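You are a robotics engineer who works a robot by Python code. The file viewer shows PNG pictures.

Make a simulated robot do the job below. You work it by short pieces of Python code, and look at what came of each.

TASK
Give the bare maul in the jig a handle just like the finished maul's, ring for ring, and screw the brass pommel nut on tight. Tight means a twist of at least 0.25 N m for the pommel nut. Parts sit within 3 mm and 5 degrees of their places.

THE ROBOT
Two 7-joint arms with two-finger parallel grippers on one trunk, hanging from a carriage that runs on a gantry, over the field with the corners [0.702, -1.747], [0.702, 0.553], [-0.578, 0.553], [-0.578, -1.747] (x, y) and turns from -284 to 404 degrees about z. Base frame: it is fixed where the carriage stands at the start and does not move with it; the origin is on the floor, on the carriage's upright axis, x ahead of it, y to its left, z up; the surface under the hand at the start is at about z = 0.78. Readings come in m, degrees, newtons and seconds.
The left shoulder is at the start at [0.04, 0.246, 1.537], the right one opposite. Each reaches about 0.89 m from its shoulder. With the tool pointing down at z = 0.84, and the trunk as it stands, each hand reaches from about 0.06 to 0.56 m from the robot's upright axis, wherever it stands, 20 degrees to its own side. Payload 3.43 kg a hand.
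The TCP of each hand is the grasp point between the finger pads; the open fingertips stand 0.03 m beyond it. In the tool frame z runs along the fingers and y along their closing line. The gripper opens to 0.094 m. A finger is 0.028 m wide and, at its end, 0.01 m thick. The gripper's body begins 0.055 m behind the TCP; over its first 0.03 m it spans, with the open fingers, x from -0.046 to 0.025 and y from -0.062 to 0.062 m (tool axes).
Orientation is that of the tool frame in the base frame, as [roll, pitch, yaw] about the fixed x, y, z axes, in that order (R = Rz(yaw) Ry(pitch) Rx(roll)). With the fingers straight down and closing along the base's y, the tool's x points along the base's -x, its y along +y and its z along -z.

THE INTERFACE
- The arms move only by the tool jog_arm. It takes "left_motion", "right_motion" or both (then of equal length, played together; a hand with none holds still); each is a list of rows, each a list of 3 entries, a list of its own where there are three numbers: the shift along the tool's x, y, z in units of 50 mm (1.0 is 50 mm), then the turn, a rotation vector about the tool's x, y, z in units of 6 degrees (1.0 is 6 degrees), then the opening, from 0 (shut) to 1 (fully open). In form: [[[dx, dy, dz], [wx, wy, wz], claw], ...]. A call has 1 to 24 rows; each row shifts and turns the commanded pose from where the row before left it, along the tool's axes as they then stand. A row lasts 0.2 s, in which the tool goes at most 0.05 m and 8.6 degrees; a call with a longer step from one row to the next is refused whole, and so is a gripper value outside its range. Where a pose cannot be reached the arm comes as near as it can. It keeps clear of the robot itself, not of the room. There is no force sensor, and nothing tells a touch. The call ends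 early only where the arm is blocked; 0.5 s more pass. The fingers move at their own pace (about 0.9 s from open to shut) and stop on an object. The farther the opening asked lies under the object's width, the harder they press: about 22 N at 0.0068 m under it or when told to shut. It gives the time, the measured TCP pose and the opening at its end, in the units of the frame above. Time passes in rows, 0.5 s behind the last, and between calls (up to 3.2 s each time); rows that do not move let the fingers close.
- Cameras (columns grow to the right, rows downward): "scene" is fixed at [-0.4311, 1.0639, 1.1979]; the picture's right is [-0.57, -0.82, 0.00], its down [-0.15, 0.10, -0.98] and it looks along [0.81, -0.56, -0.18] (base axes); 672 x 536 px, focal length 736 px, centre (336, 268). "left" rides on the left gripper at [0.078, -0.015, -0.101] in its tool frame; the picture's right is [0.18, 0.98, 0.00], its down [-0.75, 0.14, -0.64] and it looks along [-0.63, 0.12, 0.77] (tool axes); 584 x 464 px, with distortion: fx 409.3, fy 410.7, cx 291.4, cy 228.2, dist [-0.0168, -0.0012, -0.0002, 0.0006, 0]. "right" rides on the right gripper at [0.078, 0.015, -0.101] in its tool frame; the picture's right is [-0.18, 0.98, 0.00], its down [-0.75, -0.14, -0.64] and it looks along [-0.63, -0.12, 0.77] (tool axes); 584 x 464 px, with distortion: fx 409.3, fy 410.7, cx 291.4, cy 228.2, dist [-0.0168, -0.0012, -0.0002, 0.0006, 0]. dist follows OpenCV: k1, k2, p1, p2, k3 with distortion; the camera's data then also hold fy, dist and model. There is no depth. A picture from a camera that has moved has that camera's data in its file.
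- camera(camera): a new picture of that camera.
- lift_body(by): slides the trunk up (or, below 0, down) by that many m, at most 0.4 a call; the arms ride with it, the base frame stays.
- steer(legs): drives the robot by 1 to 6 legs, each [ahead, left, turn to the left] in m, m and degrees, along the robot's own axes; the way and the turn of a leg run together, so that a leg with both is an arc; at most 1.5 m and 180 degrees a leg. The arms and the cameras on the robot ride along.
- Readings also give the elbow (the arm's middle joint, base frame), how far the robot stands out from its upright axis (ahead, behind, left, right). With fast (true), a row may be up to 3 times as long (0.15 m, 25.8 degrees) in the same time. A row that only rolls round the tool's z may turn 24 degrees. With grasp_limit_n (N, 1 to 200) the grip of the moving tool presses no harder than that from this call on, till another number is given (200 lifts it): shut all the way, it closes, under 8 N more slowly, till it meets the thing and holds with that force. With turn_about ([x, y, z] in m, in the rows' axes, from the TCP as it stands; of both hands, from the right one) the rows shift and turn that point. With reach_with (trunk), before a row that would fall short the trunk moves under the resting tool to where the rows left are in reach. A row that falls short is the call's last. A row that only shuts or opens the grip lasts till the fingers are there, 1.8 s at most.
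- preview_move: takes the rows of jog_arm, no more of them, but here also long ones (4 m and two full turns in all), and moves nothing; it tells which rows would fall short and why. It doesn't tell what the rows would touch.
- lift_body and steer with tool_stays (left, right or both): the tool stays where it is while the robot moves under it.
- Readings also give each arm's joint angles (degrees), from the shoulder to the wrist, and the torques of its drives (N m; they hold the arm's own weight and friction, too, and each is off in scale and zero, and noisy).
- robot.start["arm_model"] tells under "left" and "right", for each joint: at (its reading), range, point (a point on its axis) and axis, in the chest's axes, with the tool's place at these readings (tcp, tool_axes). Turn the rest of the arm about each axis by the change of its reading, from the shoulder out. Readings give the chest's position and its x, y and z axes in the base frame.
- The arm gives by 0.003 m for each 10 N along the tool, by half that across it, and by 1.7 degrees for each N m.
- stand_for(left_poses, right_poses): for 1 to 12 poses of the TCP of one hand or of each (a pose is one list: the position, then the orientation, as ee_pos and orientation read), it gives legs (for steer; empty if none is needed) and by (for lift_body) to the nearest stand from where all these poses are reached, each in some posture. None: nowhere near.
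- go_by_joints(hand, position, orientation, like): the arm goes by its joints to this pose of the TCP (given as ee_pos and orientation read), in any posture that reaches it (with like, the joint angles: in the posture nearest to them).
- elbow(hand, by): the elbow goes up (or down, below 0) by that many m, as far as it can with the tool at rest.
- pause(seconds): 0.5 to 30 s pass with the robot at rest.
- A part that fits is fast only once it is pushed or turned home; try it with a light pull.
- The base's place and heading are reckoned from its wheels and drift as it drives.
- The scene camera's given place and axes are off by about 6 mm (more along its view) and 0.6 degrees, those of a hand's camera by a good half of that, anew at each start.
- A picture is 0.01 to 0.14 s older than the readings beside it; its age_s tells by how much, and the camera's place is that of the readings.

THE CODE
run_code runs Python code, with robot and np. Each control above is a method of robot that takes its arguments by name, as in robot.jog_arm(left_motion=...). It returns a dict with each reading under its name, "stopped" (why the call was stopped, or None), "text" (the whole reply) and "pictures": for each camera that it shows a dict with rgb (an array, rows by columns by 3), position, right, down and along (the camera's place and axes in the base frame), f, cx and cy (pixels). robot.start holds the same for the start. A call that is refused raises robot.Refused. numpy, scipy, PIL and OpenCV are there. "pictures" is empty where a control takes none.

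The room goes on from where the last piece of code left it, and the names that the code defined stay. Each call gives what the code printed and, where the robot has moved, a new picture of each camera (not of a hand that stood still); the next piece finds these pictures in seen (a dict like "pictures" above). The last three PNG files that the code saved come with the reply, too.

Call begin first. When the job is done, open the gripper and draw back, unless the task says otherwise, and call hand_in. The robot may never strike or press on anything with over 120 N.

Request:
begin()

```text
The code runs in /workdir/runs/start0.
t: 0.0
left_ee_pos: [0.24, 0.3102, 1.0848]
left_orientation: [-180.0, 0.0, -179.9]
left_finger_gap: 0.0938
left_joint angles: [-31.4, -2.7, 9.5, 133.0, 12.9, -101.9, -22.1]
left_joint torques: [0.12, 0.48, -0.05, 7.71, -0.06, 0.0, -0.02]
left_elbow: [-0.1099, 0.2334, 1.2309]
right_ee_pos: [0.5344, 0.0317, 1.1091]
right_orientation: [-179.9, 0.0, -179.9]
right_finger_gap: 0.0938
right_joint angles: [28.7, -15.1, -25.5, 67.7, 0.3, -99.9, 29.1]
right_joint torques: [17.82, -9.08, 0.17, 8.76, 0.02, 0.03, -0.06]
right_elbow: [0.2199, -0.1454, 1.2661]
trunk travel left (down, up): [-0.69, 0.091]
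robot x, y, heading: [-0.0015, -0.0005, -0.0]
stands out: [0.587, 0.179, 0.372, 0.316]
chest position: [0.0, 0.0005, 1.5354]
chest axes: [[1.0, 0.0, 0.0], [0.0, 1.0, 0.0], [0.0, 0.0, 1.0]]
at 0 s; pictures: scene, right, left
```

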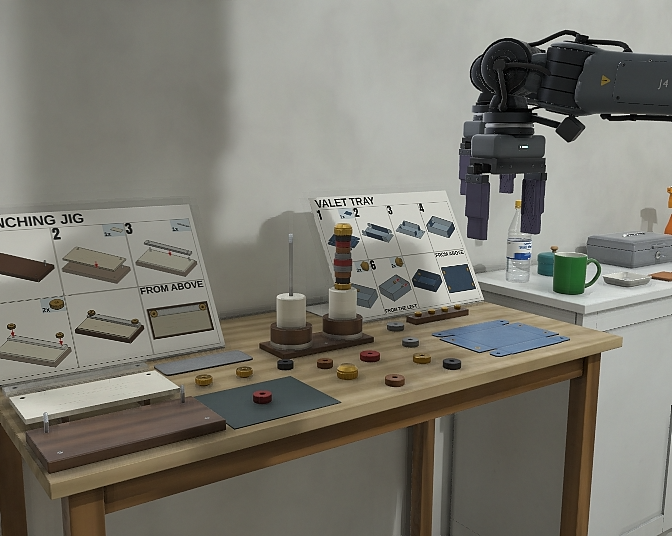

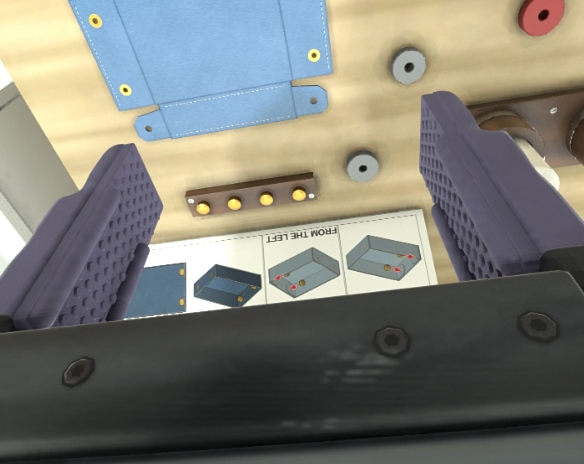

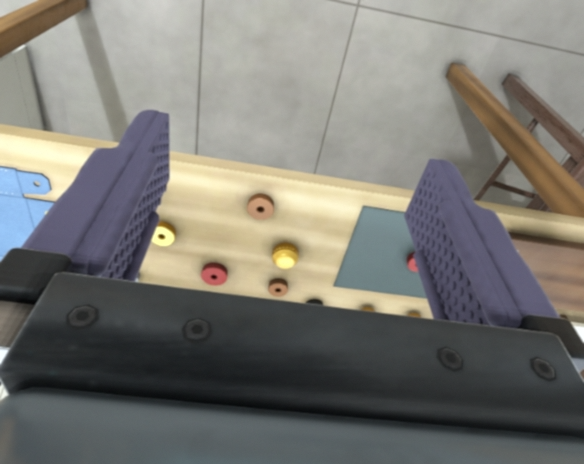

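```python
import cv2, json
from PIL import Image
s=robot.start
print({k:v for k,v in s.items() if k not in('pictures','text')})
for k,p in s['pictures'].items():
    print(k,{a:b for a,b in p.items() if a!='rgb'})
im=s['pictures']['scene']['rgb']
Image.fromarray(im[200:420,170:500]).resize((1320,880),Image.LANCZOS).save('a.png')
Image.fromarray(im[210:370,260:380]).resize((840,1120),Image.LANCZOS).save('b.png')
```

```text
{'stopped': None, 't': 0.0, 'left_ee_pos': [0.24, 0.3102, 1.0848], 'left_orientation': [-180.0, 0.0, -179.9], 'left_finger_gap': 0.0938, 'left_joint angles': [-31.4, -2.7, 9.5, 133.0, 12.9, -101.9, -22.1], 'left_joint torques': [0.12, 0.48, -0.05, 7.71, -0.06, 0.0, -0.02], 'left_elbow': [-0.1099, 0.2334, 1.2309], 'right_ee_pos': [0.5344, 0.0317, 1.1091], 'right_orientation': [-179.9, 0.0, -179.9], 'right_finger_gap': 0.0938, 'right_joint angles': [28.7, -15.1, -25.5, 67.7, 0.3, -99.9, 29.1], 'right_joint torques': [17.82, -9.08, 0.17, 8.76, 0.02, 0.03, -0.06], 'right_elbow': [0.2199, -0.1454, 1.2661], 'trunk travel left (down, up)': [-0.69, 0.091], 'robot x, y, heading': [-0.0015, -0.0005, -0.0], 'stands out': [0.587, 0.179, 0.372, 0.316], 'chest position': [0.0, 0.0005, 1.5354], 'chest axes': [[1.0, 0.0, 0.0], [0.0, 1.0, 0.0], [0.0, 0.0, 1.0]], 'arm_model': {'left': {'at': [-31.42, -2.69, 9.45, 133.05, 12.88, -101.91, -22.09], 'range': [[-66.0, 170.0], [-23.0, 147.0], [-147.0, 147.0], [2.0, 144.0], [-84.0, 84.0], [-115.0, 115.0], [-172.0, 172.0]], 'point': [[0.04, 0.1732, 0.0], [0.04, 0.2462, 0.0], [-0.0129, 0.2414, -0.0866], [-0.1102, 0.2354, -0.3051], [0.1697, 0.2808, -0.2787], [0.2405, 0.3096, -0.2626], [0.2405, 0.3096, -0.3176]], 'axis': [[0.0, -1.0, 0.0], [0.8534, 0.0, -0.5213], [0.5207, 0.047, 0.8524], [0.1643, -0.9853, -0.046], [-0.1913, -0.0776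, 0.9785], [0.3759, -0.9266, 0.0], [-0.0001, 0.0, 1.0]], 'slides': [False, False, False, False, False, False, False], 'tcp': [0.2405, 0.3096, -0.4526], 'tool_axes': [[-1.0, 0.0001, -0.0001], [0.0001, 1.0, 0.0], [0.0001, 0.0, -1.0]]}, 'right': {'at': [28.73, -15.13, -25.55, 67.75, 0.3, -99.91, 29.15], 'range': [[-66.0, 170.0], [-23.0, 147.0], [-147.0, 147.0], [2.0, 144.0], [-84.0, 84.0], [-115.0, 115.0], [-172.0, 172.0]], 'point': [[0.04, -0.1732, 0.0], [0.04, -0.2462, 0.0], [0.0872, -0.2197, -0.086], [0.2203, -0.1447, -0.2701], [0.4678, -0.0051, -0.2522], [0.535, 0.0324, -0.2387], [0.535, 0.0324, -0.2937]], 'axis': [[0.0, -1.0, 0.0], [-0.8769, 0.0, -0.4807], [0.4641, 0.261, -0.8465], [0.4914, -0.8709, 0.0009], [0.1504, 0.0839, -0.9851], [0.487, -0.8734, 0.0], [0.0001, 0.0001, -1.0]], 'slides': [False, False, False, False, False, False, False], 'tcp': [0.5351, 0.0324, -0.4287], 'tool_axes': [[-1.0, 0.0001, -0.0001], [0.0001, 1.0, 0.0001], [0.0001, 0.0001, -1.0]]}}}
scene {'position': array([-0.4311,  1.0639,  1.1979]), 'right': array([-0.5737, -0.819 ,  0.    ]), 'down': array([-0.1496,  0.1048, -0.9832]), 'along': array([ 0.8053, -0.5641, -0.1826]), 'f': 736.3, 'cx': 336.0, 'cy': 268.0, 'age_s': 0.026}
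right {'position': array([0.4574, 0.0456, 1.2079]), 'right': array([0.1837, 0.983 , 0.0018]), 'down': array([ 0.753 , -0.142 ,  0.6426]), 'along': array([ 0.6319, -0.1167, -0.7663]), 'f': 409.3, 'cx': 291.4, 'cy': 228.2, 'fy': 410.7, 'dist': array([-0.0168, -0.0012, -0.0002,  0.0006,  0.    ]), 'model': 'radial', 'age_s': 0.036}
left {'position': array([0.1637, 0.2936, 1.1845]), 'right': array([-0.1831,  0.9831, -0.    ]), 'down': array([0.7532, 0.1402, 0.6428]), 'along': array([ 0.6319,  0.1176, -0.7661]), 'f': 409.3, 'cx': 291.4, 'cy': 228.2, 'fy': 410.7, 'dist': array([-0.0168, -0.0012, -0.0002,  0.0006,  0.    ]), 'model': 'radial', 'age_s': 0.031}
at 0 s; pictures: a.png, b.png
```

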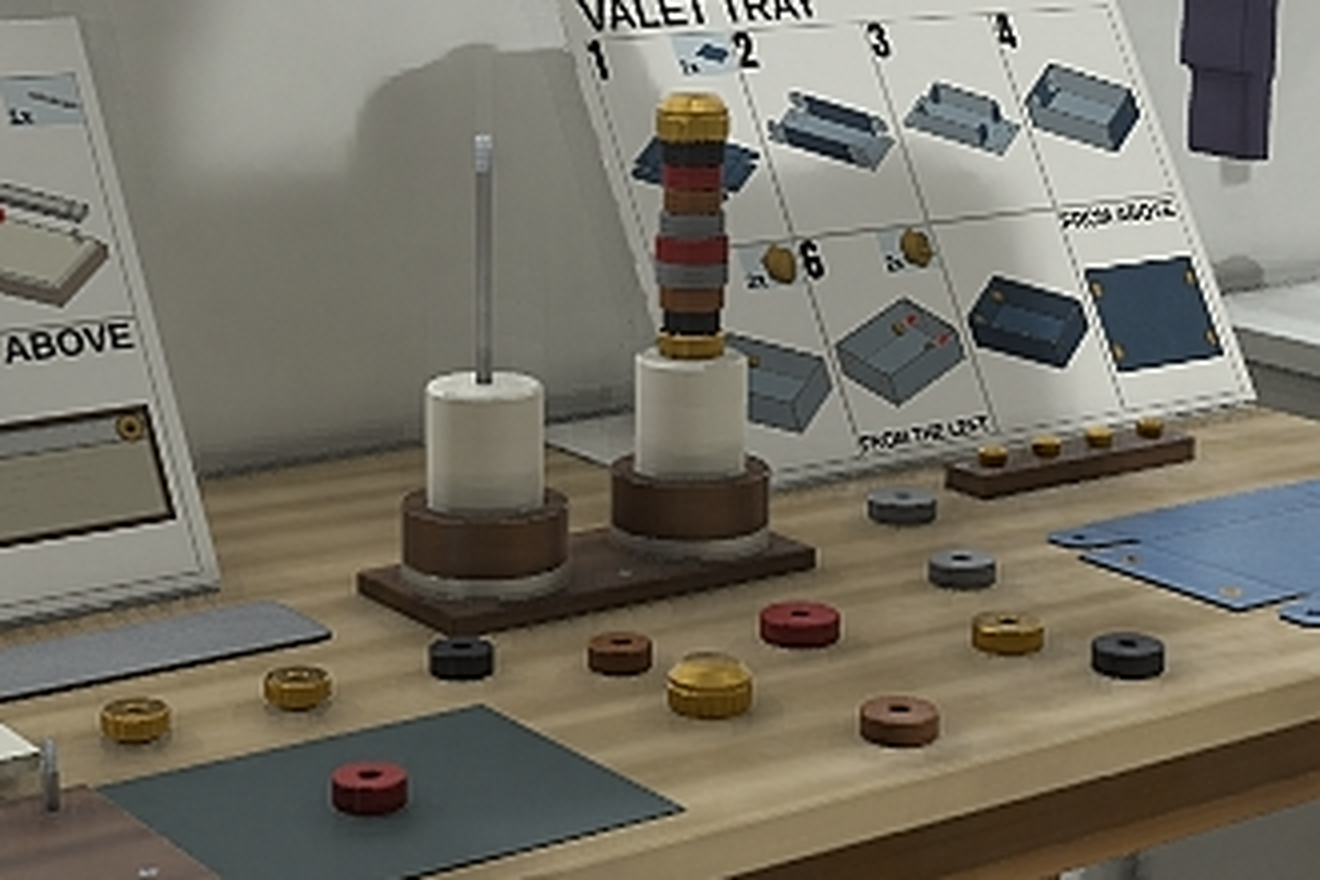

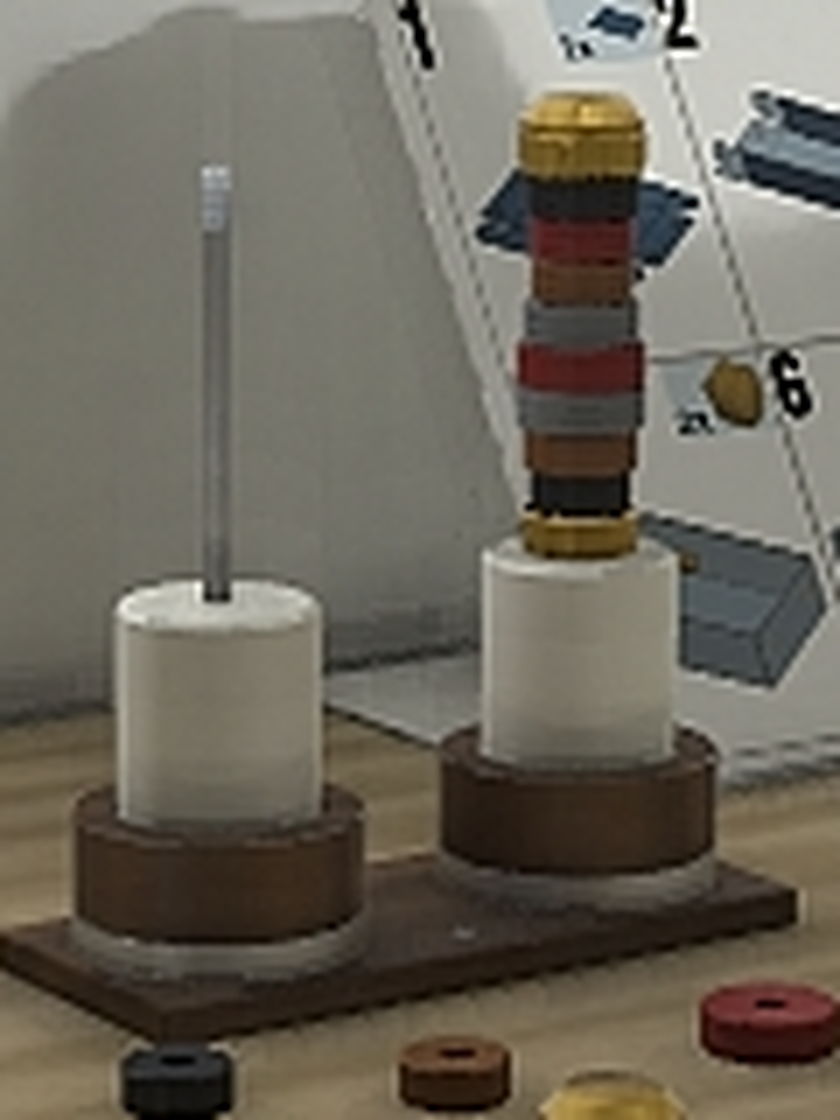

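```python
from scipy.spatial.transform import Rotation as Rot
np.set_printoptions(precision=4,suppress=True,linewidth=150)
def Kd(p):
    K=np.array([[p['f'],0,p['cx']],[0,p.get('fy',p['f']),p['cy']],[0,0,1.]])
    return K,np.array(p.get('dist',np.zeros(5)),float)
def Rc(p):
    return np.array([p['right'],p['down'],p['along']]).T
def ray(p,uv):
    K,d=Kd(p)
    n=cv2.undistortPoints(np.array(uv,float).reshape(-1,1,2),K,d).reshape(-1,2)
    r=np.c_[n,np.ones(len(n))]@Rc(p).T
    return r/np.linalg.norm(r,axis=1)[:,None]
def onz(p,uv,z):
    r=ray(p,uv); o=np.array(p['position'])
    return (o+r*((z-o[2])/r[:,2])[:,None]).squeeze()
def proj(p,X):
    K,d=Kd(p)
    Xc=(np.array(X,float).reshape(-1,3)-p['position'])@Rc(p)
    return cv2.projectPoints(Xc,np.zeros(3),np.zeros(3),K,d)[0].reshape(-1,2).squeeze()
def tri(obs):
    A=np.zeros((3,3));b=np.zeros(3)
    for p,uv in obs:
        r=ray(p,uv)[0];M=np.eye(3)-np.outer(r,r);A+=M;b+=M@p['position']
    X=np.linalg.solve(A,b)
    return X,[proj(p,X)-uv for p,uv in obs]
P0=s['pictures']
def sc(x,y): return (170+x/4,200+y/4)
items={'grayA':(901,497),'grayB':(962,558),'redA':(800,613),'brass':(1008,622),'blackA':(1128,645),'brownA':(899,709),'brownB':(619,643),'blackB':(461,646),'redB':(370,775),'pommel':(710,668),'nut1':(298,677),'nut2':(135,709)}
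for k,v in items.items(): print(k,onz(P0['scene'],sc(*v),0.79))
print(tri([(P0['scene'],sc(901,497)),(P0['right'],(362,168))]))
print(tri([(P0['scene'],sc(962,558)),(P0['right'],(409,67))]))
print(tri([(P0['scene'],sc(800,613)),(P0['right'],(543,15)),(P0['left'],(214,276))]))
print(tri([(P0['scene'],sc(899,709)),(P0['left'],(260,209))]))
print('bare base',onz(P0['scene'],sc(485,575),0.79),'fin base',onz(P0['scene'],sc(691,538),0.79))
```

```text
grayA [0.7523 0.0794 0.79  ]
grayB [0.6437 0.1298 0.79  ]
redA [0.6167 0.2523 0.79  ]
brass [0.5504 0.1821 0.79  ]
blackA [0.4933 0.1609 0.79  ]
brownA [0.4845 0.3016 0.79  ]
brownB [0.6274 0.3473 0.79  ]
blackB [0.6646 0.4081 0.79  ]
redB [0.5429 0.5234 0.79  ]
pommel [0.5747 0.3346 0.79  ]
nut1 [0.6676 0.489  0.79  ]
nut2 [0.6693 0.5654 0.79  ]
(array([0.7331, 0.0864, 0.7911]), [array([3.253 , 1.8652]), array([4.7035, 4.7355])])
(array([0.621, 0.141, 0.794]), [array([3.2697, 1.5419]), array([5.0325, 4.9517])])
(array([0.5931, 0.264 , 0.7935]), [array([2.8358, 2.319 ]), array([4.5075, 3.381 ]), array([-0.2318,  1.3364])])
(array([0.4662, 0.3129, 0.7952]), [array([1.7545, 1.2407]), array([1.1283, 2.7531])])
bare base [0.7545 0.34   0.79  ] fin base [0.751 0.219 0.79 ]
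at 0 s; pictures: none, as the robot has not moved
```

```python
ST=dict(s)
def upd(r):
    global ST
    for k,v in r.items():
        if k!='pictures': ST[k]=v
    if r.get('stopped'): print('STOPPED:',r['stopped'])
    return r
def pose(h):
    return np.array(ST[h+'_ee_pos'],float),Rot.from_euler('xyz',ST[h+'_orientation'],degrees=True)
def RR(yaw=0,pitch=0,roll=0):
    # fingers down; yaw about base z (0: camera towards the robot), pitch about tool y, roll about tool x
    return Rot.from_euler('z',yaw,degrees=True)*Rot.from_euler('xyz',[180,0,180],degrees=True)*Rot.from_euler('y',pitch,degrees=True)*Rot.from_euler('x',roll,degrees=True)
GRIP={'left':1.0,'right':1.0}
def mkrows(p0,R0,p1,R1,g,step=0.03,astep=7,n=None):
    rv=(R0.inv()*R1).as_rotvec()
    if n is None: n=max(1,int(np.ceil(np.linalg.norm(p1-p0)/step)),int(np.ceil(np.degrees(np.linalg.norm(rv))/astep)))
    rows=[]
    for i in range(n):
        Ri=R0*Rot.from_rotvec(rv*i/n)
        d=Ri.inv().apply((p1-p0)/n)
        rows.append([list(map(float,d/0.05)),list(map(float,np.degrees(rv)/n/6)),float(g)])
    return rows
def jog(h,rows,**kw):
    r=None
    for i in range(0,len(rows),24):
        r=upd(robot.jog_arm(**{h+'_motion':rows[i:i+24]},**kw))
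        if r.get('stopped'): break
    GRIP[h]=rows[-1][2]
    return r
def show(h):
    print(h,'t',ST['t'],'pos',ST[h+'_ee_pos'],'ori',ST[h+'_orientation'],'gap',ST[h+'_finger_gap'],'q',ST[h+'_joint angles'])
def move(h,p=None,R=None,g=None,step=0.03,astep=7,quiet=False,**kw):
    p0,R0=pose(h)
    p=p0 if p is None else np.array(p,float); R=R0 if R is None else R
    r=jog(h,mkrows(p0,R0,p,R,GRIP[h] if g is None else g,step,astep),**kw)
    if not quiet:
        p1,R1=pose(h); show(h); print('   err mm',(p1-p)*1000,'deg',np.degrees((R1*R.inv()).as_rotvec()))
    return r
r=move('right',[0.27,-0.2,1.13],RR())
print(r['text']); print(r['pictures'].keys())
```

```text
right t 2.6 pos [0.348, -0.1303, 1.124] ori [-179.9, 0.1, -179.9] gap 0.0938 q [-8.8, -3.2, -14.5, 121.2, -13.1, -113.9, 25.8]
   err mm [78.  69.7 -6. ] deg [-0.0999 -0.1001  0.0999]
t: 2.6
left_ee_pos: [0.2401, 0.3102, 1.0848]
left_orientation: [-180.0, 0.0, -179.9]
left_finger_gap: 0.0938
left_joint angles: [-31.4, -2.7, 9.5, 133.1, 12.9, -102.0, -22.1]
left_joint torques: [-0.3, 0.96, -0.15, 7.64, -0.08, 0.04, 0.04]
left_elbow: [-0.1101, 0.2341, 1.2319]
right_ee_pos: [0.348, -0.1303, 1.124]
right_orientation: [-179.9, 0.1, -179.9]
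right_finger_gap: 0.0938
right_joint angles: [-8.8, -3.2, -14.5, 121.2, -13.1, -113.9, 25.8]
right_joint torques: [7.23, -3.26, -1.14, 8.79, 0.08, -0.02, 0.0]
right_elbow: [0.0168, -0.2189, 1.1985]
right hand out of reach, approached as far as the arm can: row 9 (row 9: the arm would meet the robot's body; short by 0.017 m and 0.0 degrees)
right joints allow a turn about the tool's z of: [160.0, 0.0]
trunk travel left (down, up): [-0.69, 0.091]
robot x, y, heading: [-0.0015, -0.0005, -0.0]
stands out: [0.4, 0.179, 0.372, 0.307]
chest position: [0.0, 0.0005, 1.5351]
chest axes: [[1.0, 0.0, 0.0], [0.0, 1.0, 0.0], [0.0, 0.0, 1.0]]
dict_keys([])
at 3 s; pictures: scene, right
```

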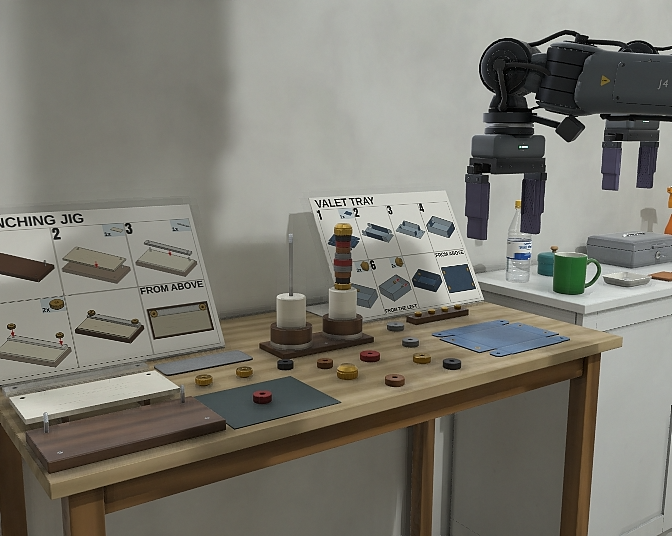

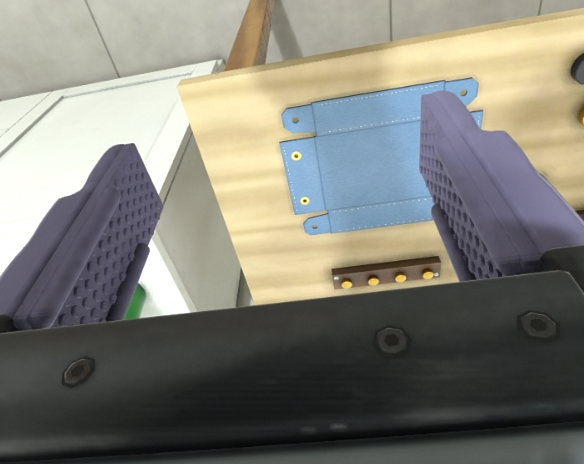

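```python
AM=s['arm_model']
def fk(h,q):
    m=AM[h]; T=np.eye(4); pts=[]
    for i in range(7):
        a=np.array(m['axis'][i]); a=a/np.linalg.norm(a); p=np.array(m['point'][i])
        pts.append(T[:3,:3]@p+T[:3,3])
        R=Rot.from_rotvec(a*np.radians(q[i]-m['at'][i])).as_matrix()
        Ti=np.eye(4);Ti[:3,:3]=R;Ti[:3,3]=p-R@p
        T=T@Ti
    return T[:3,:3]@np.array(m['tcp'])+T[:3,3], T[:3,:3]@np.array(m['tool_axes']).T, np.array(pts)
print(fk('right',ST['right_joint angles'])[0]+ST['chest position'],ST['right_ee_pos'])
pts=[(0.47,0.17,0.81),(0.47,0.31,0.81),(0.52,0.53,0.81),(0.73,0.085,0.81),(0.73,0.35,0.90),(0.73,0.35,1.05),(0.64,0.42,0.81),(0.47,0.31,1.0)]
r=robot.stand_for(right_poses=[list(p)+[180,0,180] for p in pts]); print(r['text'])
r=robot.stand_for(left_poses=[list(p)+[180,0,180] for p in pts]); print(r['text'])
```

```text
[ 0.3489 -0.1298  1.122 ] [0.348, -0.1303, 1.124]
legs: [[0.15, 0.375, 0.0], [0.0, 0.0, 15.0]]
by: -0.3
legs: [[0.225, -0.075, 0.0]]
by: -0.2
at 3 s; pictures: scene
```

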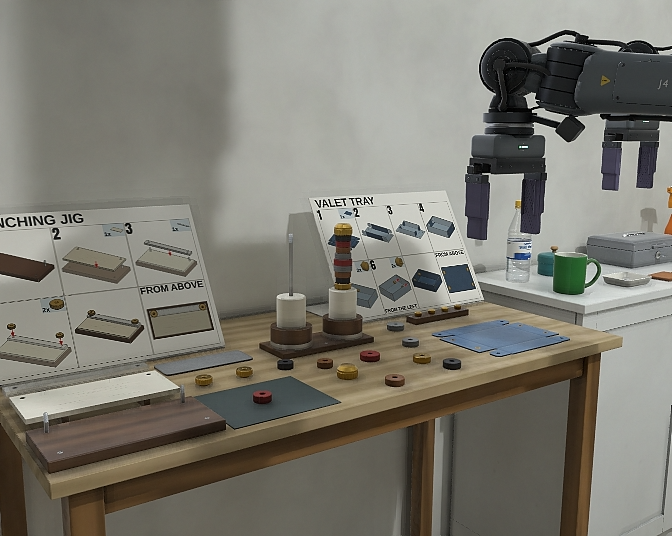

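```python
r=upd(robot.steer(legs=[[0.25,0.45,0]])); print(r['text'])
```

```text
t: 5.7
left_ee_pos: [0.4907, 0.762, 1.0841]
left_orientation: [180.0, -0.1, -179.6]
left_finger_gap: 0.0938
left_joint angles: [-31.4, -2.7, 9.5, 133.1, 12.9, -102.0, -22.1]
left_joint torques: [-0.3, 0.98, -0.17, 7.87, -0.12, 0.09, 0.03]
left_elbow: [0.14, 0.6864, 1.23]
right_ee_pos: [0.6026, 0.3244, 1.1231]
right_orientation: [180.0, 0.1, -179.5]
right_finger_gap: 0.0938
right_joint angles: [-8.7, -3.2, -14.6, 121.1, -13.0, -114.0, 26.0]
right_joint torques: [6.26, -4.16, -0.47, 9.0, 0.01, 0.11, -0.09]
right_elbow: [0.2719, 0.2349, 1.196]
trunk travel left (down, up): [-0.689, 0.092]
robot x, y, heading: [0.2498, 0.4524, 0.6]
stands out: [0.401, 0.179, 0.371, 0.307]
chest position: [0.2537, 0.4523, 1.5365]
chest axes: [[1.0, 0.0087, -0.0001], [-0.0087, 1.0, -0.0001], [0.0001, 0.0001, 1.0]]
at 6 s; pictures: scene, right, left
```

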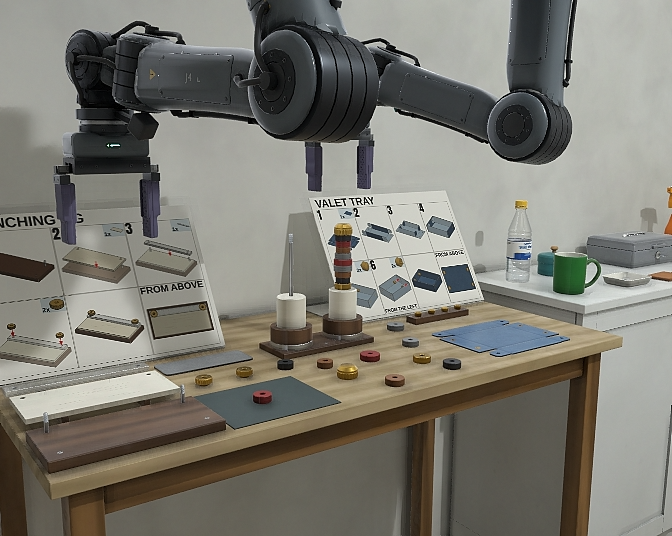

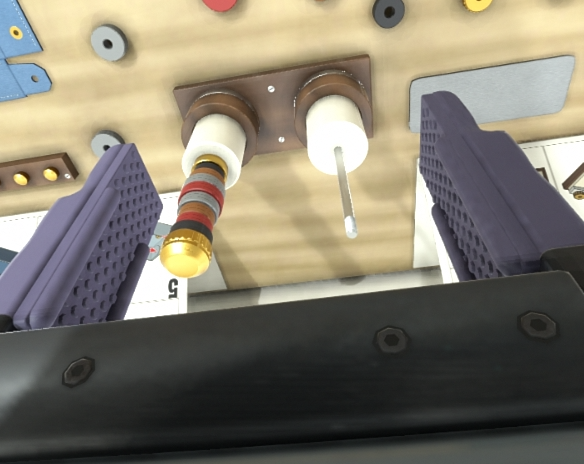

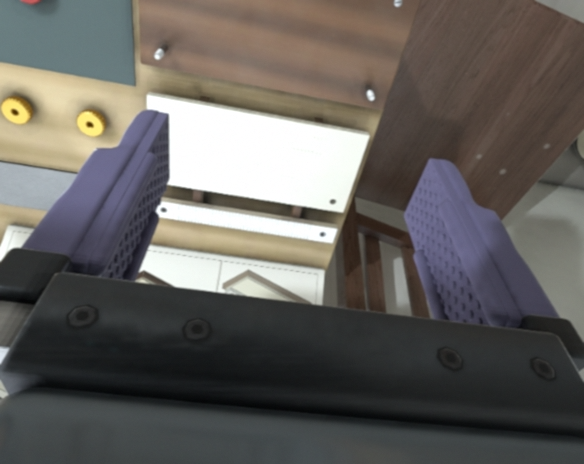

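```python
LOG=[]
def snap(c,tag=''):
    r=upd(robot.camera(camera=c)); p=dict(r['pictures'][c])
    if c!='scene': p['tcp'],p['R']=pose(c); p['gap']=ST[c+'_finger_gap']; p['q']=ST[c+'_joint angles']
    p['cam']=c;p['tag']=tag;LOG.append(p); p['i']=len(LOG)-1
    return p
def crop(p,box,k,name,rot=False):
    x0,y0,x1,y1=box
    im=Image.fromarray(p['rgb'][y0:y1,x0:x1]).resize((int((x1-x0)*k),int((y1-y0)*k)),Image.BICUBIC)
    if rot: im=im.rotate(180)
    im.save(name)
p=snap('right','top0')
print(tri([(p,(351,233)),(P0['scene'],sc(482,137))]))
print(tri([(p,(339,150)),(P0['scene'],sc(484,382))]))
print(tri([(p,(185,259)),(P0['scene'],sc(691,97))]))
move('right',[0.60,0.25,1.06],RR(pitch=-30))
move('right',[0.63,0.25,0.965],RR(pitch=-45))
p=snap('right','side1'); crop(p,(0,0,584,340),2,'a.png',True)
```

```text
(array([0.7222, 0.3505, 1.0063]), [array([9.1207, 6.7808]), array([3.7868, 1.9851])])
(array([0.7199, 0.3522, 0.8919]), [array([6.9807, 4.4092]), array([3.7922, 1.2986])])
(array([0.7119, 0.2366, 1.0207]), [array([12.0393,  5.0007]), array([4.5768, 0.4351])])
right t 7.1 pos [0.6005, 0.2495, 1.0603] ori [179.9, 30.2, 179.7] gap 0.0938 q [-16.1, 40.6, -34.5, 125.3, 6.4, -67.0, 46.1]
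   err mm [ 0.5 -0.5  0.3] deg [ 0.086  -0.2002 -0.2498]
right t 8.4 pos [0.6273, 0.2507, 0.9646] ori [-179.9, 44.7, -179.6] gap 0.0938 q [-8.8, 36.7, -52.5, 102.1, 33.1, -39.1, 35.4]
   err mm [-2.7  0.7 -0.4] deg [-0.0719  0.2998  0.3295]
at 8 s; pictures: scene, right, a.png
```

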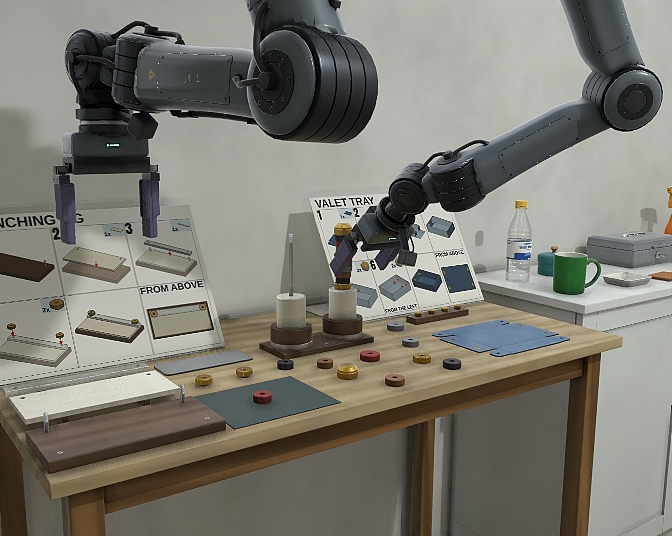

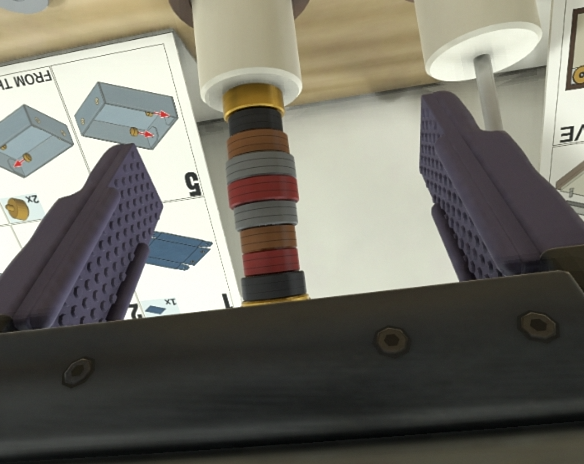

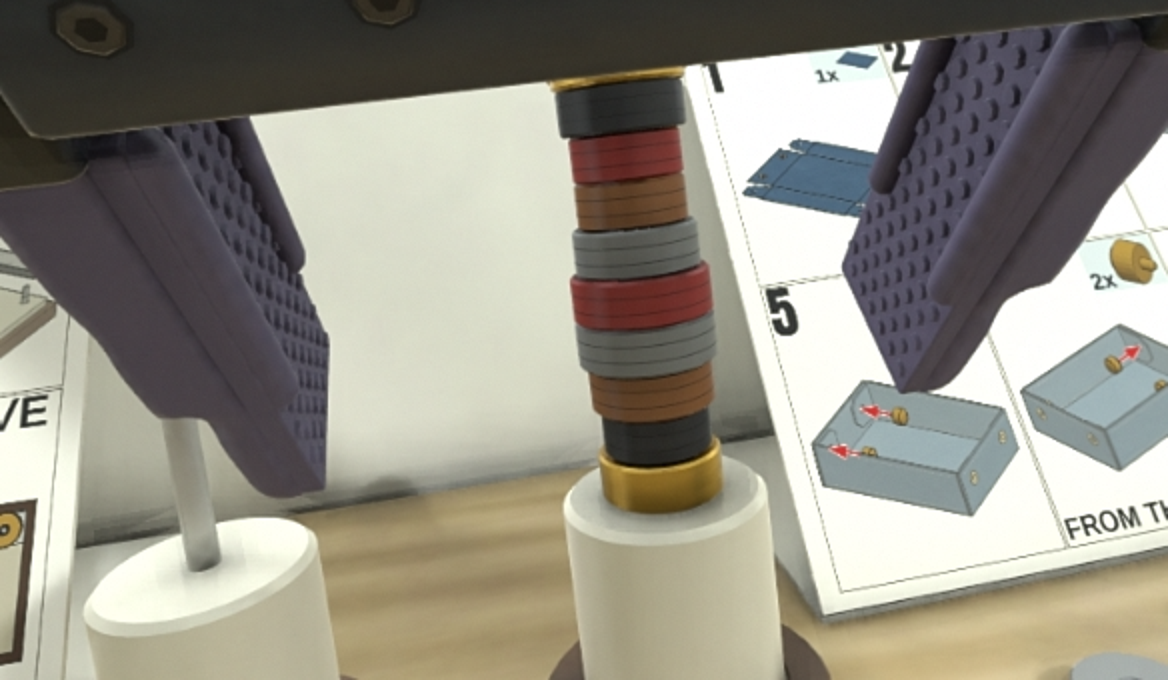

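```python
move('right',[0.60,0.33,1.0],RR(pitch=-45))
p=snap('right','side2'); crop(p,(0,0,584,340),2,'a.png',True)
move('right',[0.48,0.30,1.0],RR(pitch=0))
p=snap('right','v1'); crop(p,(0,0,584,340),2,'b.png')
move('right',[0.48,0.15,0.98],RR(pitch=0))
p=snap('right','v2'); crop(p,(0,0,584,340),2,'c.png')
```

```text
right t 10.5 pos [0.604, 0.3281, 1.0008] ori [-179.6, 45.0, 180.0] gap 0.0938 q [-8.2, 27.5, -60.3, 106.6, 51.7, -44.0, 17.5]
   err mm [ 4.  -1.9  0.8] deg [-0.2828  0.     -0.2828]
right t 12.6 pos [0.4768, 0.2988, 0.9999] ori [179.9, 0.1, 180.0] gap 0.0938 q [-27.9, 16.2, -28.9, 120.2, 19.0, -88.1, 14.3]
   err mm [-3.2 -1.2 -0.1] deg [ 0.1    -0.1     0.0001]
right t 14.2 pos [0.4825, 0.1524, 0.9792] ori [180.0, -0.2, -179.8] gap 0.0938 q [-32.3, -8.6, 12.3, 117.7, 6.1, -84.6, -20.6]
   err mm [ 2.5  2.4 -0.8] deg [-0.0003  0.2     0.2   ]
at 14 s; pictures: scene, right, a.png, b.png, c.png
```

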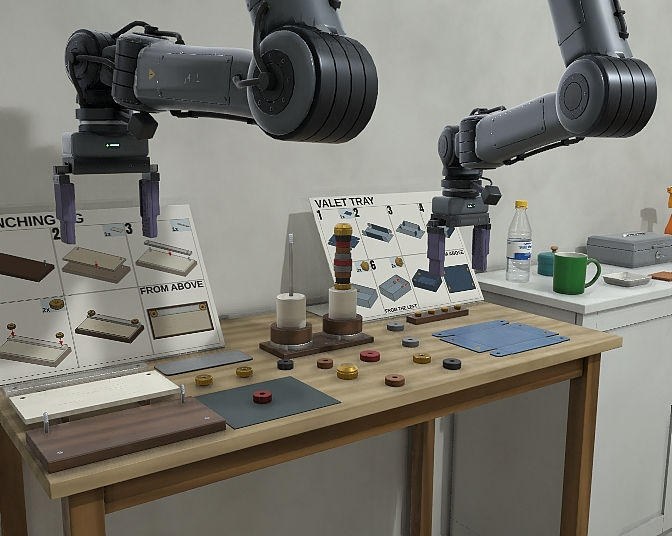

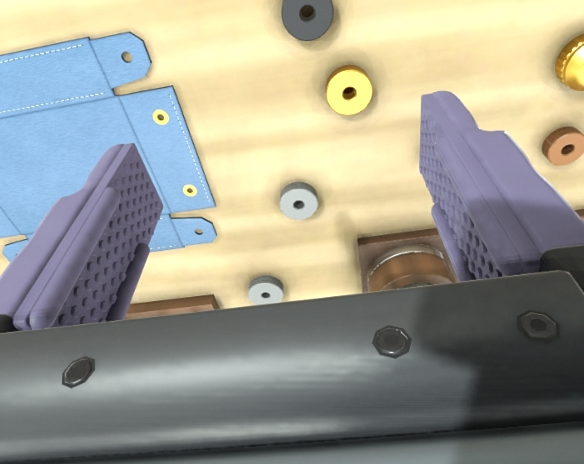

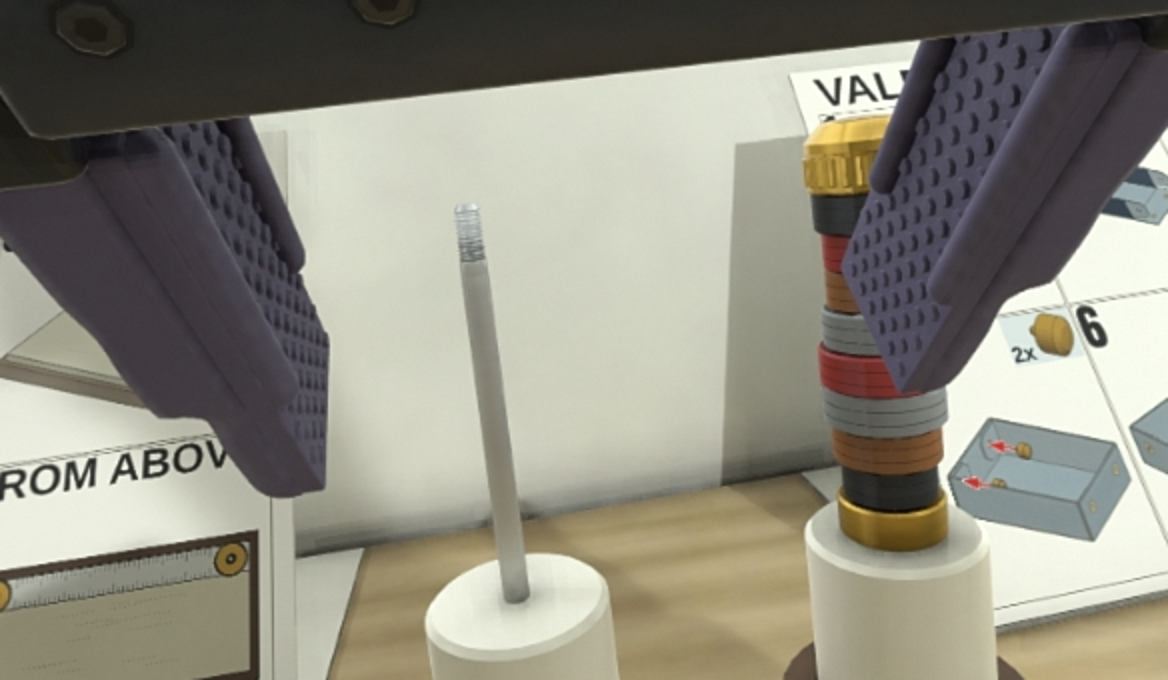

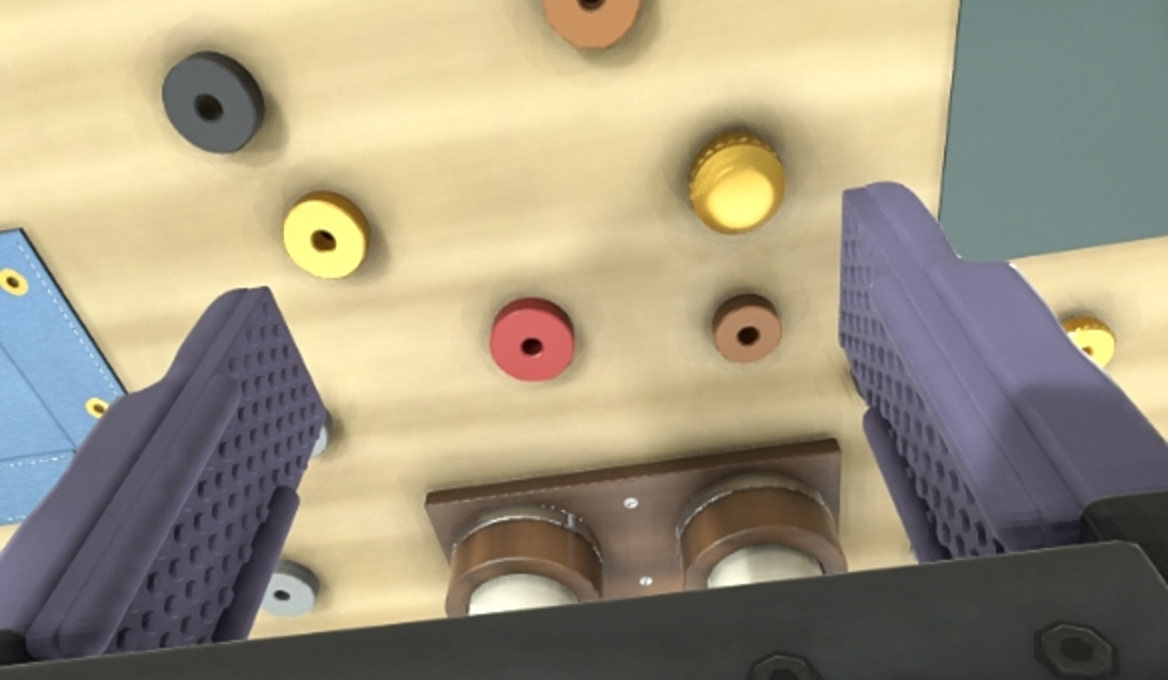

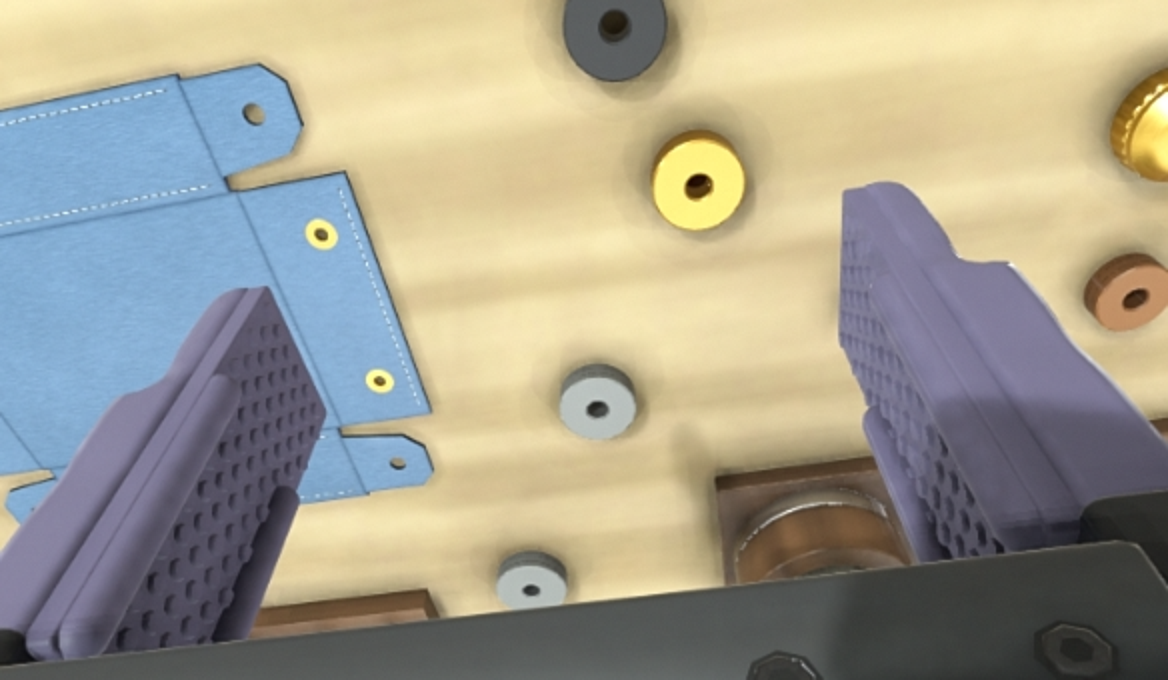

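```python
CMD={h:pose(h) for h in('left','right')}
def move(h,p=None,R=None,g=None,step=0.03,astep=7,quiet=False,n=None,tail=0,**kw):
    p0,R0=CMD[h]
    p=p0 if p is None else np.array(p,float); R=R0 if R is None else R
    g=GRIP[h] if g is None else g
    rows=mkrows(p0,R0,p,R,g,step,astep,n)+[[[0,0,0],[0,0,0],float(g)]]*tail
    r=jog(h,rows,**kw)
    CMD[h]=(p,R)
    p1,R1=pose(h)
    bad=r.get('stopped') or 'out of reach' in r['text']
    if bad:
        print([l for l in r['text'].split('\n') if 'reach' in l or 'stop' in l or 'block' in l]); CMD[h]=(p1,R1)
    if not quiet or bad:
        show(h); print('   err mm',(p1-p)*1000,'deg',np.degrees((R1*R.inv()).as_rotvec()),'chest',ST['chest position'])
    if bad: raise RuntimeError('move fell short')
    return r
move('right',[0.58,0.12,0.95],RR(0),tail=2); p=snap('right','v3'); crop(p,(0,0,584,340),2,'a.png')
move('right',[0.48,0.22,0.95],RR(0),tail=2); p=snap('right','v4')
move('right',[0.44,0.33,0.93],RR(0),tail=2); p=snap('right','v5');crop(p,(0,0,584,340),2,'b.png')
move('right',[0.50,0.46,0.95],RR(0),tail=2); p=snap('right','v6');crop(p,(0,0,584,340),2,'c.png')
```

```text
right t 15.5 pos [0.5784, 0.1199, 0.9521] ori [-179.9, -0.3, -179.8] gap 0.0938 q [-14.8, -4.6, 15.7, 101.0, 5.3, -85.7, -21.2]
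   err mm [-1.6 -0.1  2.1] deg [-0.1005  0.2998  0.2003] chest [0.2536, 0.4502, 1.5377]
right t 16.9 pos [0.4794, 0.2193, 0.9487] ori [179.9, 0.3, -180.0] gap 0.0938 q [-34.0, -0.4, -4.4, 113.0, 13.4, -78.6, -9.3]
   err mm [-0.6 -0.7 -1.3] deg [ 0.1    -0.3     0.0003] chest [0.2539, 0.4502, 1.5377]
right t 19.0 pos [0.4415, 0.3318, 0.9289] ori [179.9, 0.2, -180.0] gap 0.0938 q [-29.2, 11.5, -34.6, 107.8, 31.2, -75.1, 5.7]
   err mm [ 1.5  1.8 -1.1] deg [ 0.1    -0.2     0.0002] chest [0.2538, 0.4502, 1.5377]
right t 20.6 pos [0.5006, 0.4606, 0.9493] ori [180.0, 0.2, -180.0] gap 0.0938 q [-7.1, 4.4, -55.5, 93.8, 40.6, -84.8, 15.5]
   err mm [ 0.6  0.6 -0.7] deg [-0.  -0.2  0. ] chest [0.2536, 0.4501, 1.5377]
at 21 s; pictures: scene, right, a.png, b.png, c.png
```

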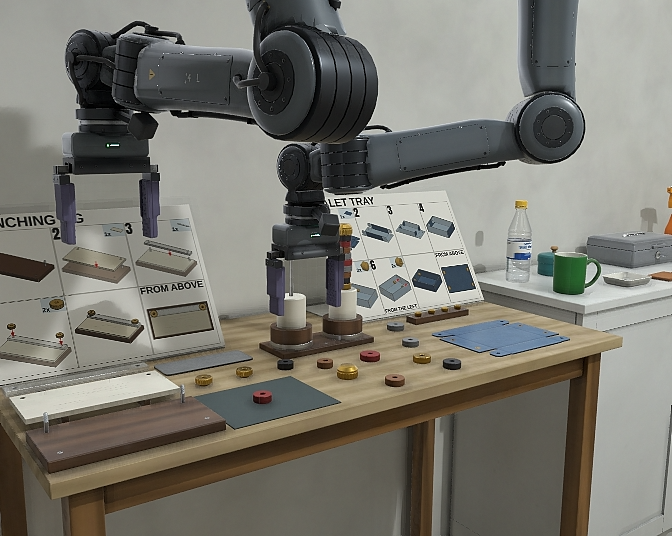

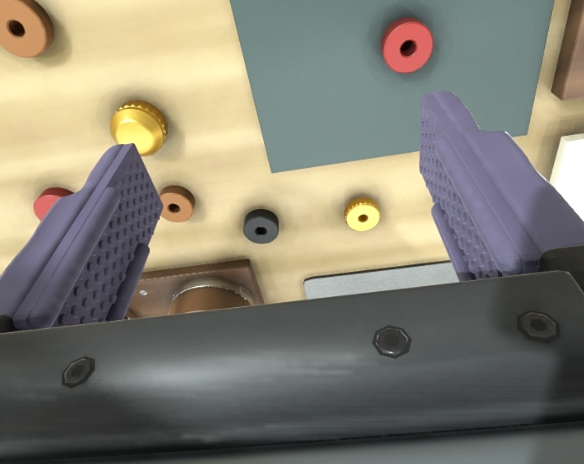

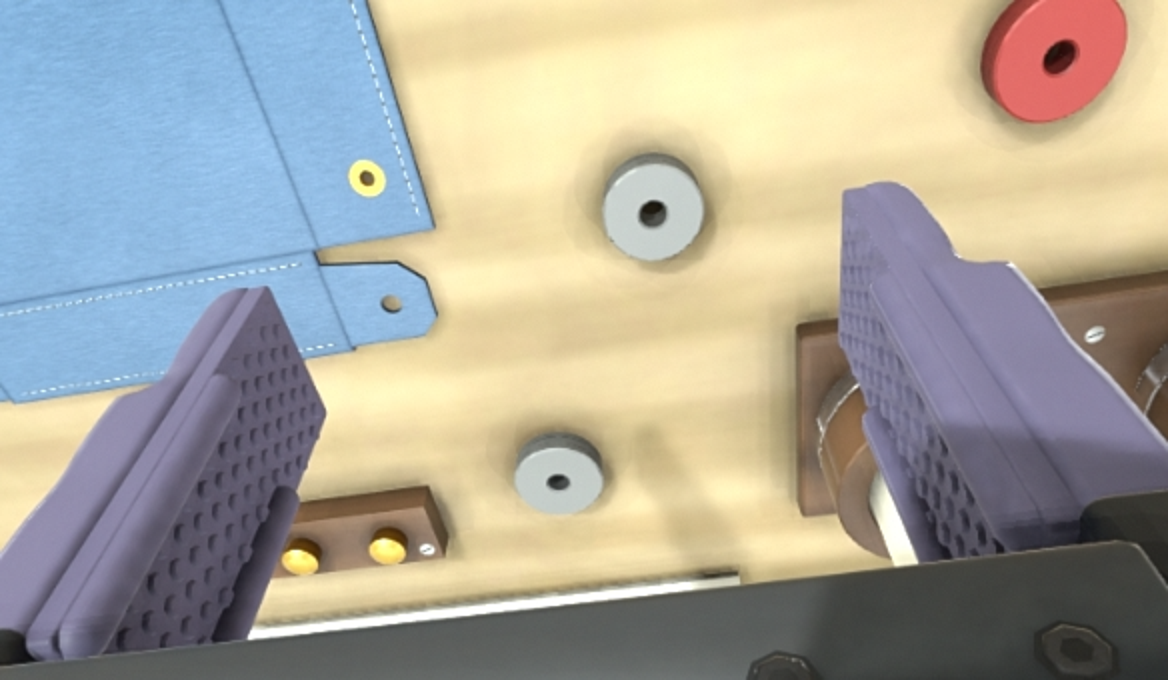

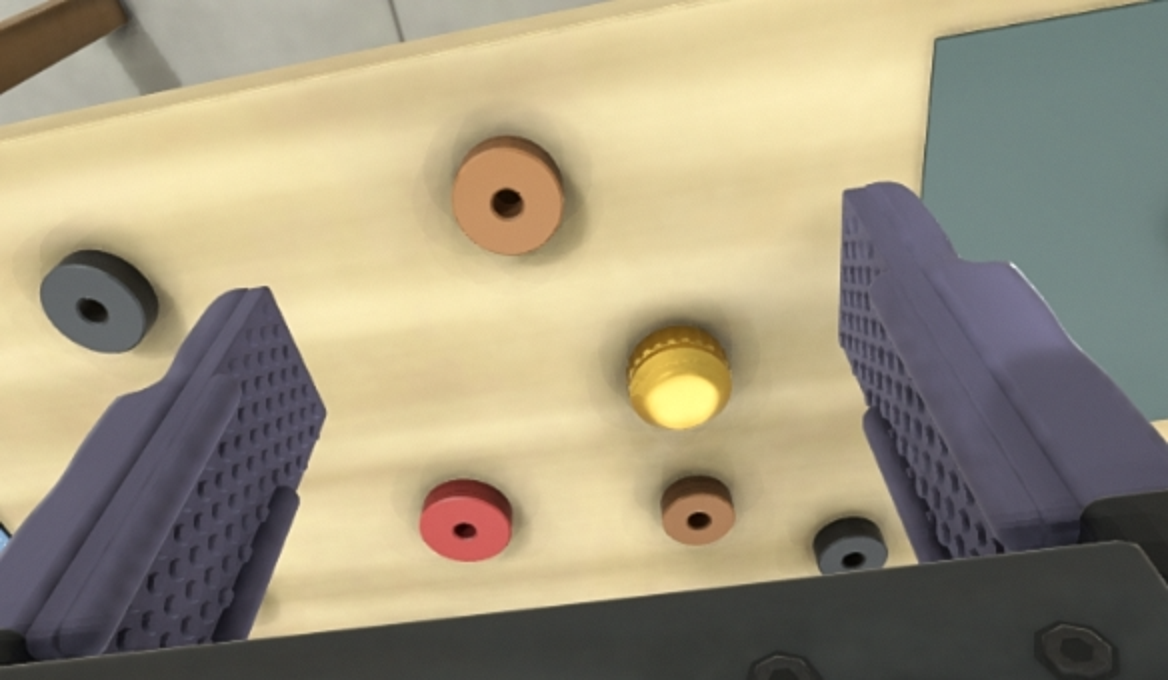

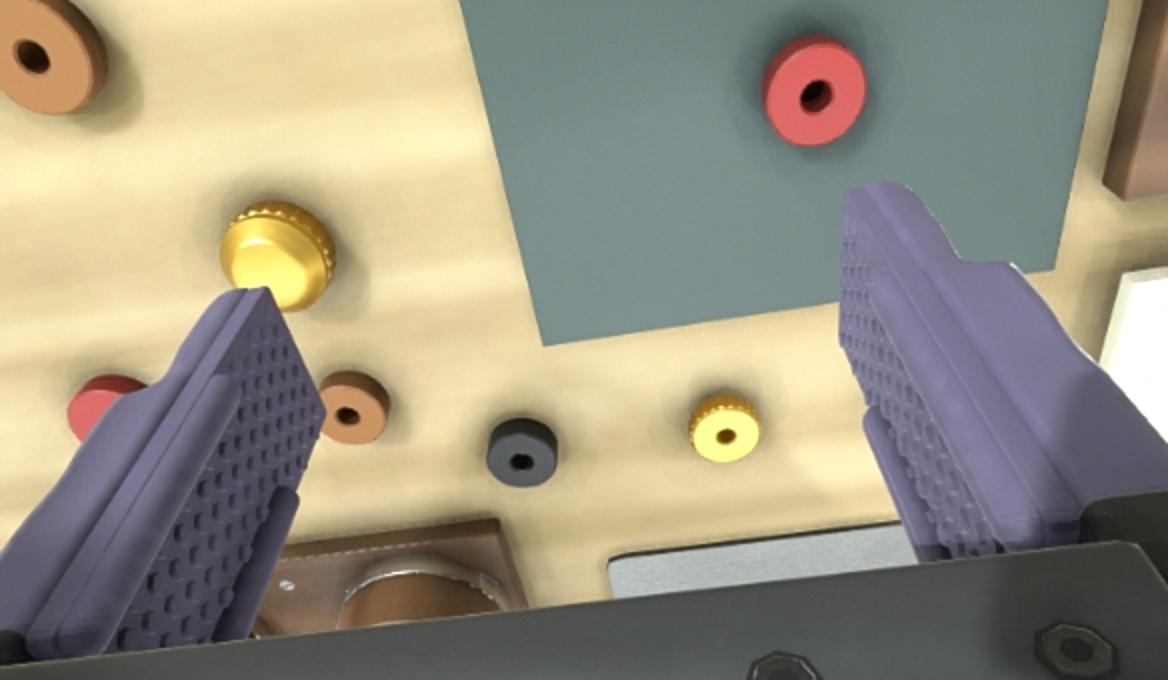

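```python
def sheet(ps,name,box=(0,0,584,340),k=1,cols=2):
    x0,y0,x1,y1=box; w,h=int((x1-x0)*k),int((y1-y0)*k)
    rows=(len(ps)+cols-1)//cols
    S=Image.new('RGB',(w*cols,h*rows))
    for i,p in enumerate(ps):
        im=p['rgb'] if isinstance(p,dict) else p
        S.paste(Image.fromarray(im[y0:y1,x0:x1]).resize((w,h),Image.BICUBIC),((i%cols)*w,(i//cols)*h))
    S.save(name)
ps=[]
for pos,R,tag in [([0.53,0.42,0.92],RR(-50),'y1'),([0.55,0.36,0.90],RR(-85),'y2'),([0.53,0.30,0.90],RR(0),'y3'),([0.53,0.22,0.92],RR(45),'y4'),([0.55,0.18,0.92],RR(80),'y5'),([0.52,0.28,0.93],RR(0,pitch=20),'y6')]:
    move('right',pos,R,tail=2); ps.append(snap('right',tag))
sheet(ps,'a.png')
```

```text
right t 22.7 pos [0.53, 0.4194, 0.9213] ori [-179.8, -0.2, 129.9] gap 0.0938 q [-11.9, -5.8, -38.5, 87.1, 53.8, -75.6, 35.0]
   err mm [ 0.  -0.6  1.3] deg [ 0.0249  0.2817 -0.0997] chest [0.2537, 0.4502, 1.5377]
right t 24.6 pos [0.5486, 0.3598, 0.901] ori [180.0, 0.0, 95.0] gap 0.0938 q [-14.5, -10.7, -22.0, 86.9, 49.9, -70.2, 56.6]
   err mm [-1.4 -0.2  1. ] deg [ 0. -0.  0.] chest [0.2537, 0.4502, 1.5379]
right t 27.9 pos [0.5301, 0.301, 0.8989] ori [179.8, 0.0, 179.8] gap 0.0938 q [-20.0, 5.0, -19.5, 96.6, 7.7, -75.9, 13.2]
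   err mm [ 0.1  1.  -1.1] deg [ 0.2    -0.0003 -0.2   ] chest [0.2537, 0.4502, 1.5379]
right t 29.7 pos [0.5295, 0.2195, 0.9199] ori [179.8, 0.3, -135.0] gap 0.0938 q [-23.2, 6.0, -1.5, 102.0, -24.7, -77.3, -16.6]
   err mm [-0.5 -0.5 -0.1] deg [ 0.3536 -0.0707  0.0005] chest [0.2537, 0.4503, 1.5379]
right t 31.2 pos [0.55, 0.1811, 0.9203] ori [179.9, 0.2, -99.8] gap 0.0938 q [-17.8, 8.9, 5.2, 97.2, -46.5, -75.7, -36.3]
   err mm [0.  1.1 0.3] deg [0.2142 0.0641 0.2002] chest [0.2537, 0.4503, 1.5379]
right t 34.1 pos [0.5196, 0.2809, 0.9325] ori [-179.8, -19.8, 180.0] gap 0.0938 q [-14.8, -1.8, -7.9, 94.9, -5.8, -100.1, 14.3]
   err mm [-0.4  0.9  2.5] deg [-0.1881 -0.2     0.0681] chest [0.2538, 0.4502, 1.5379]
at 34 s; pictures: scene, right, a.png
```

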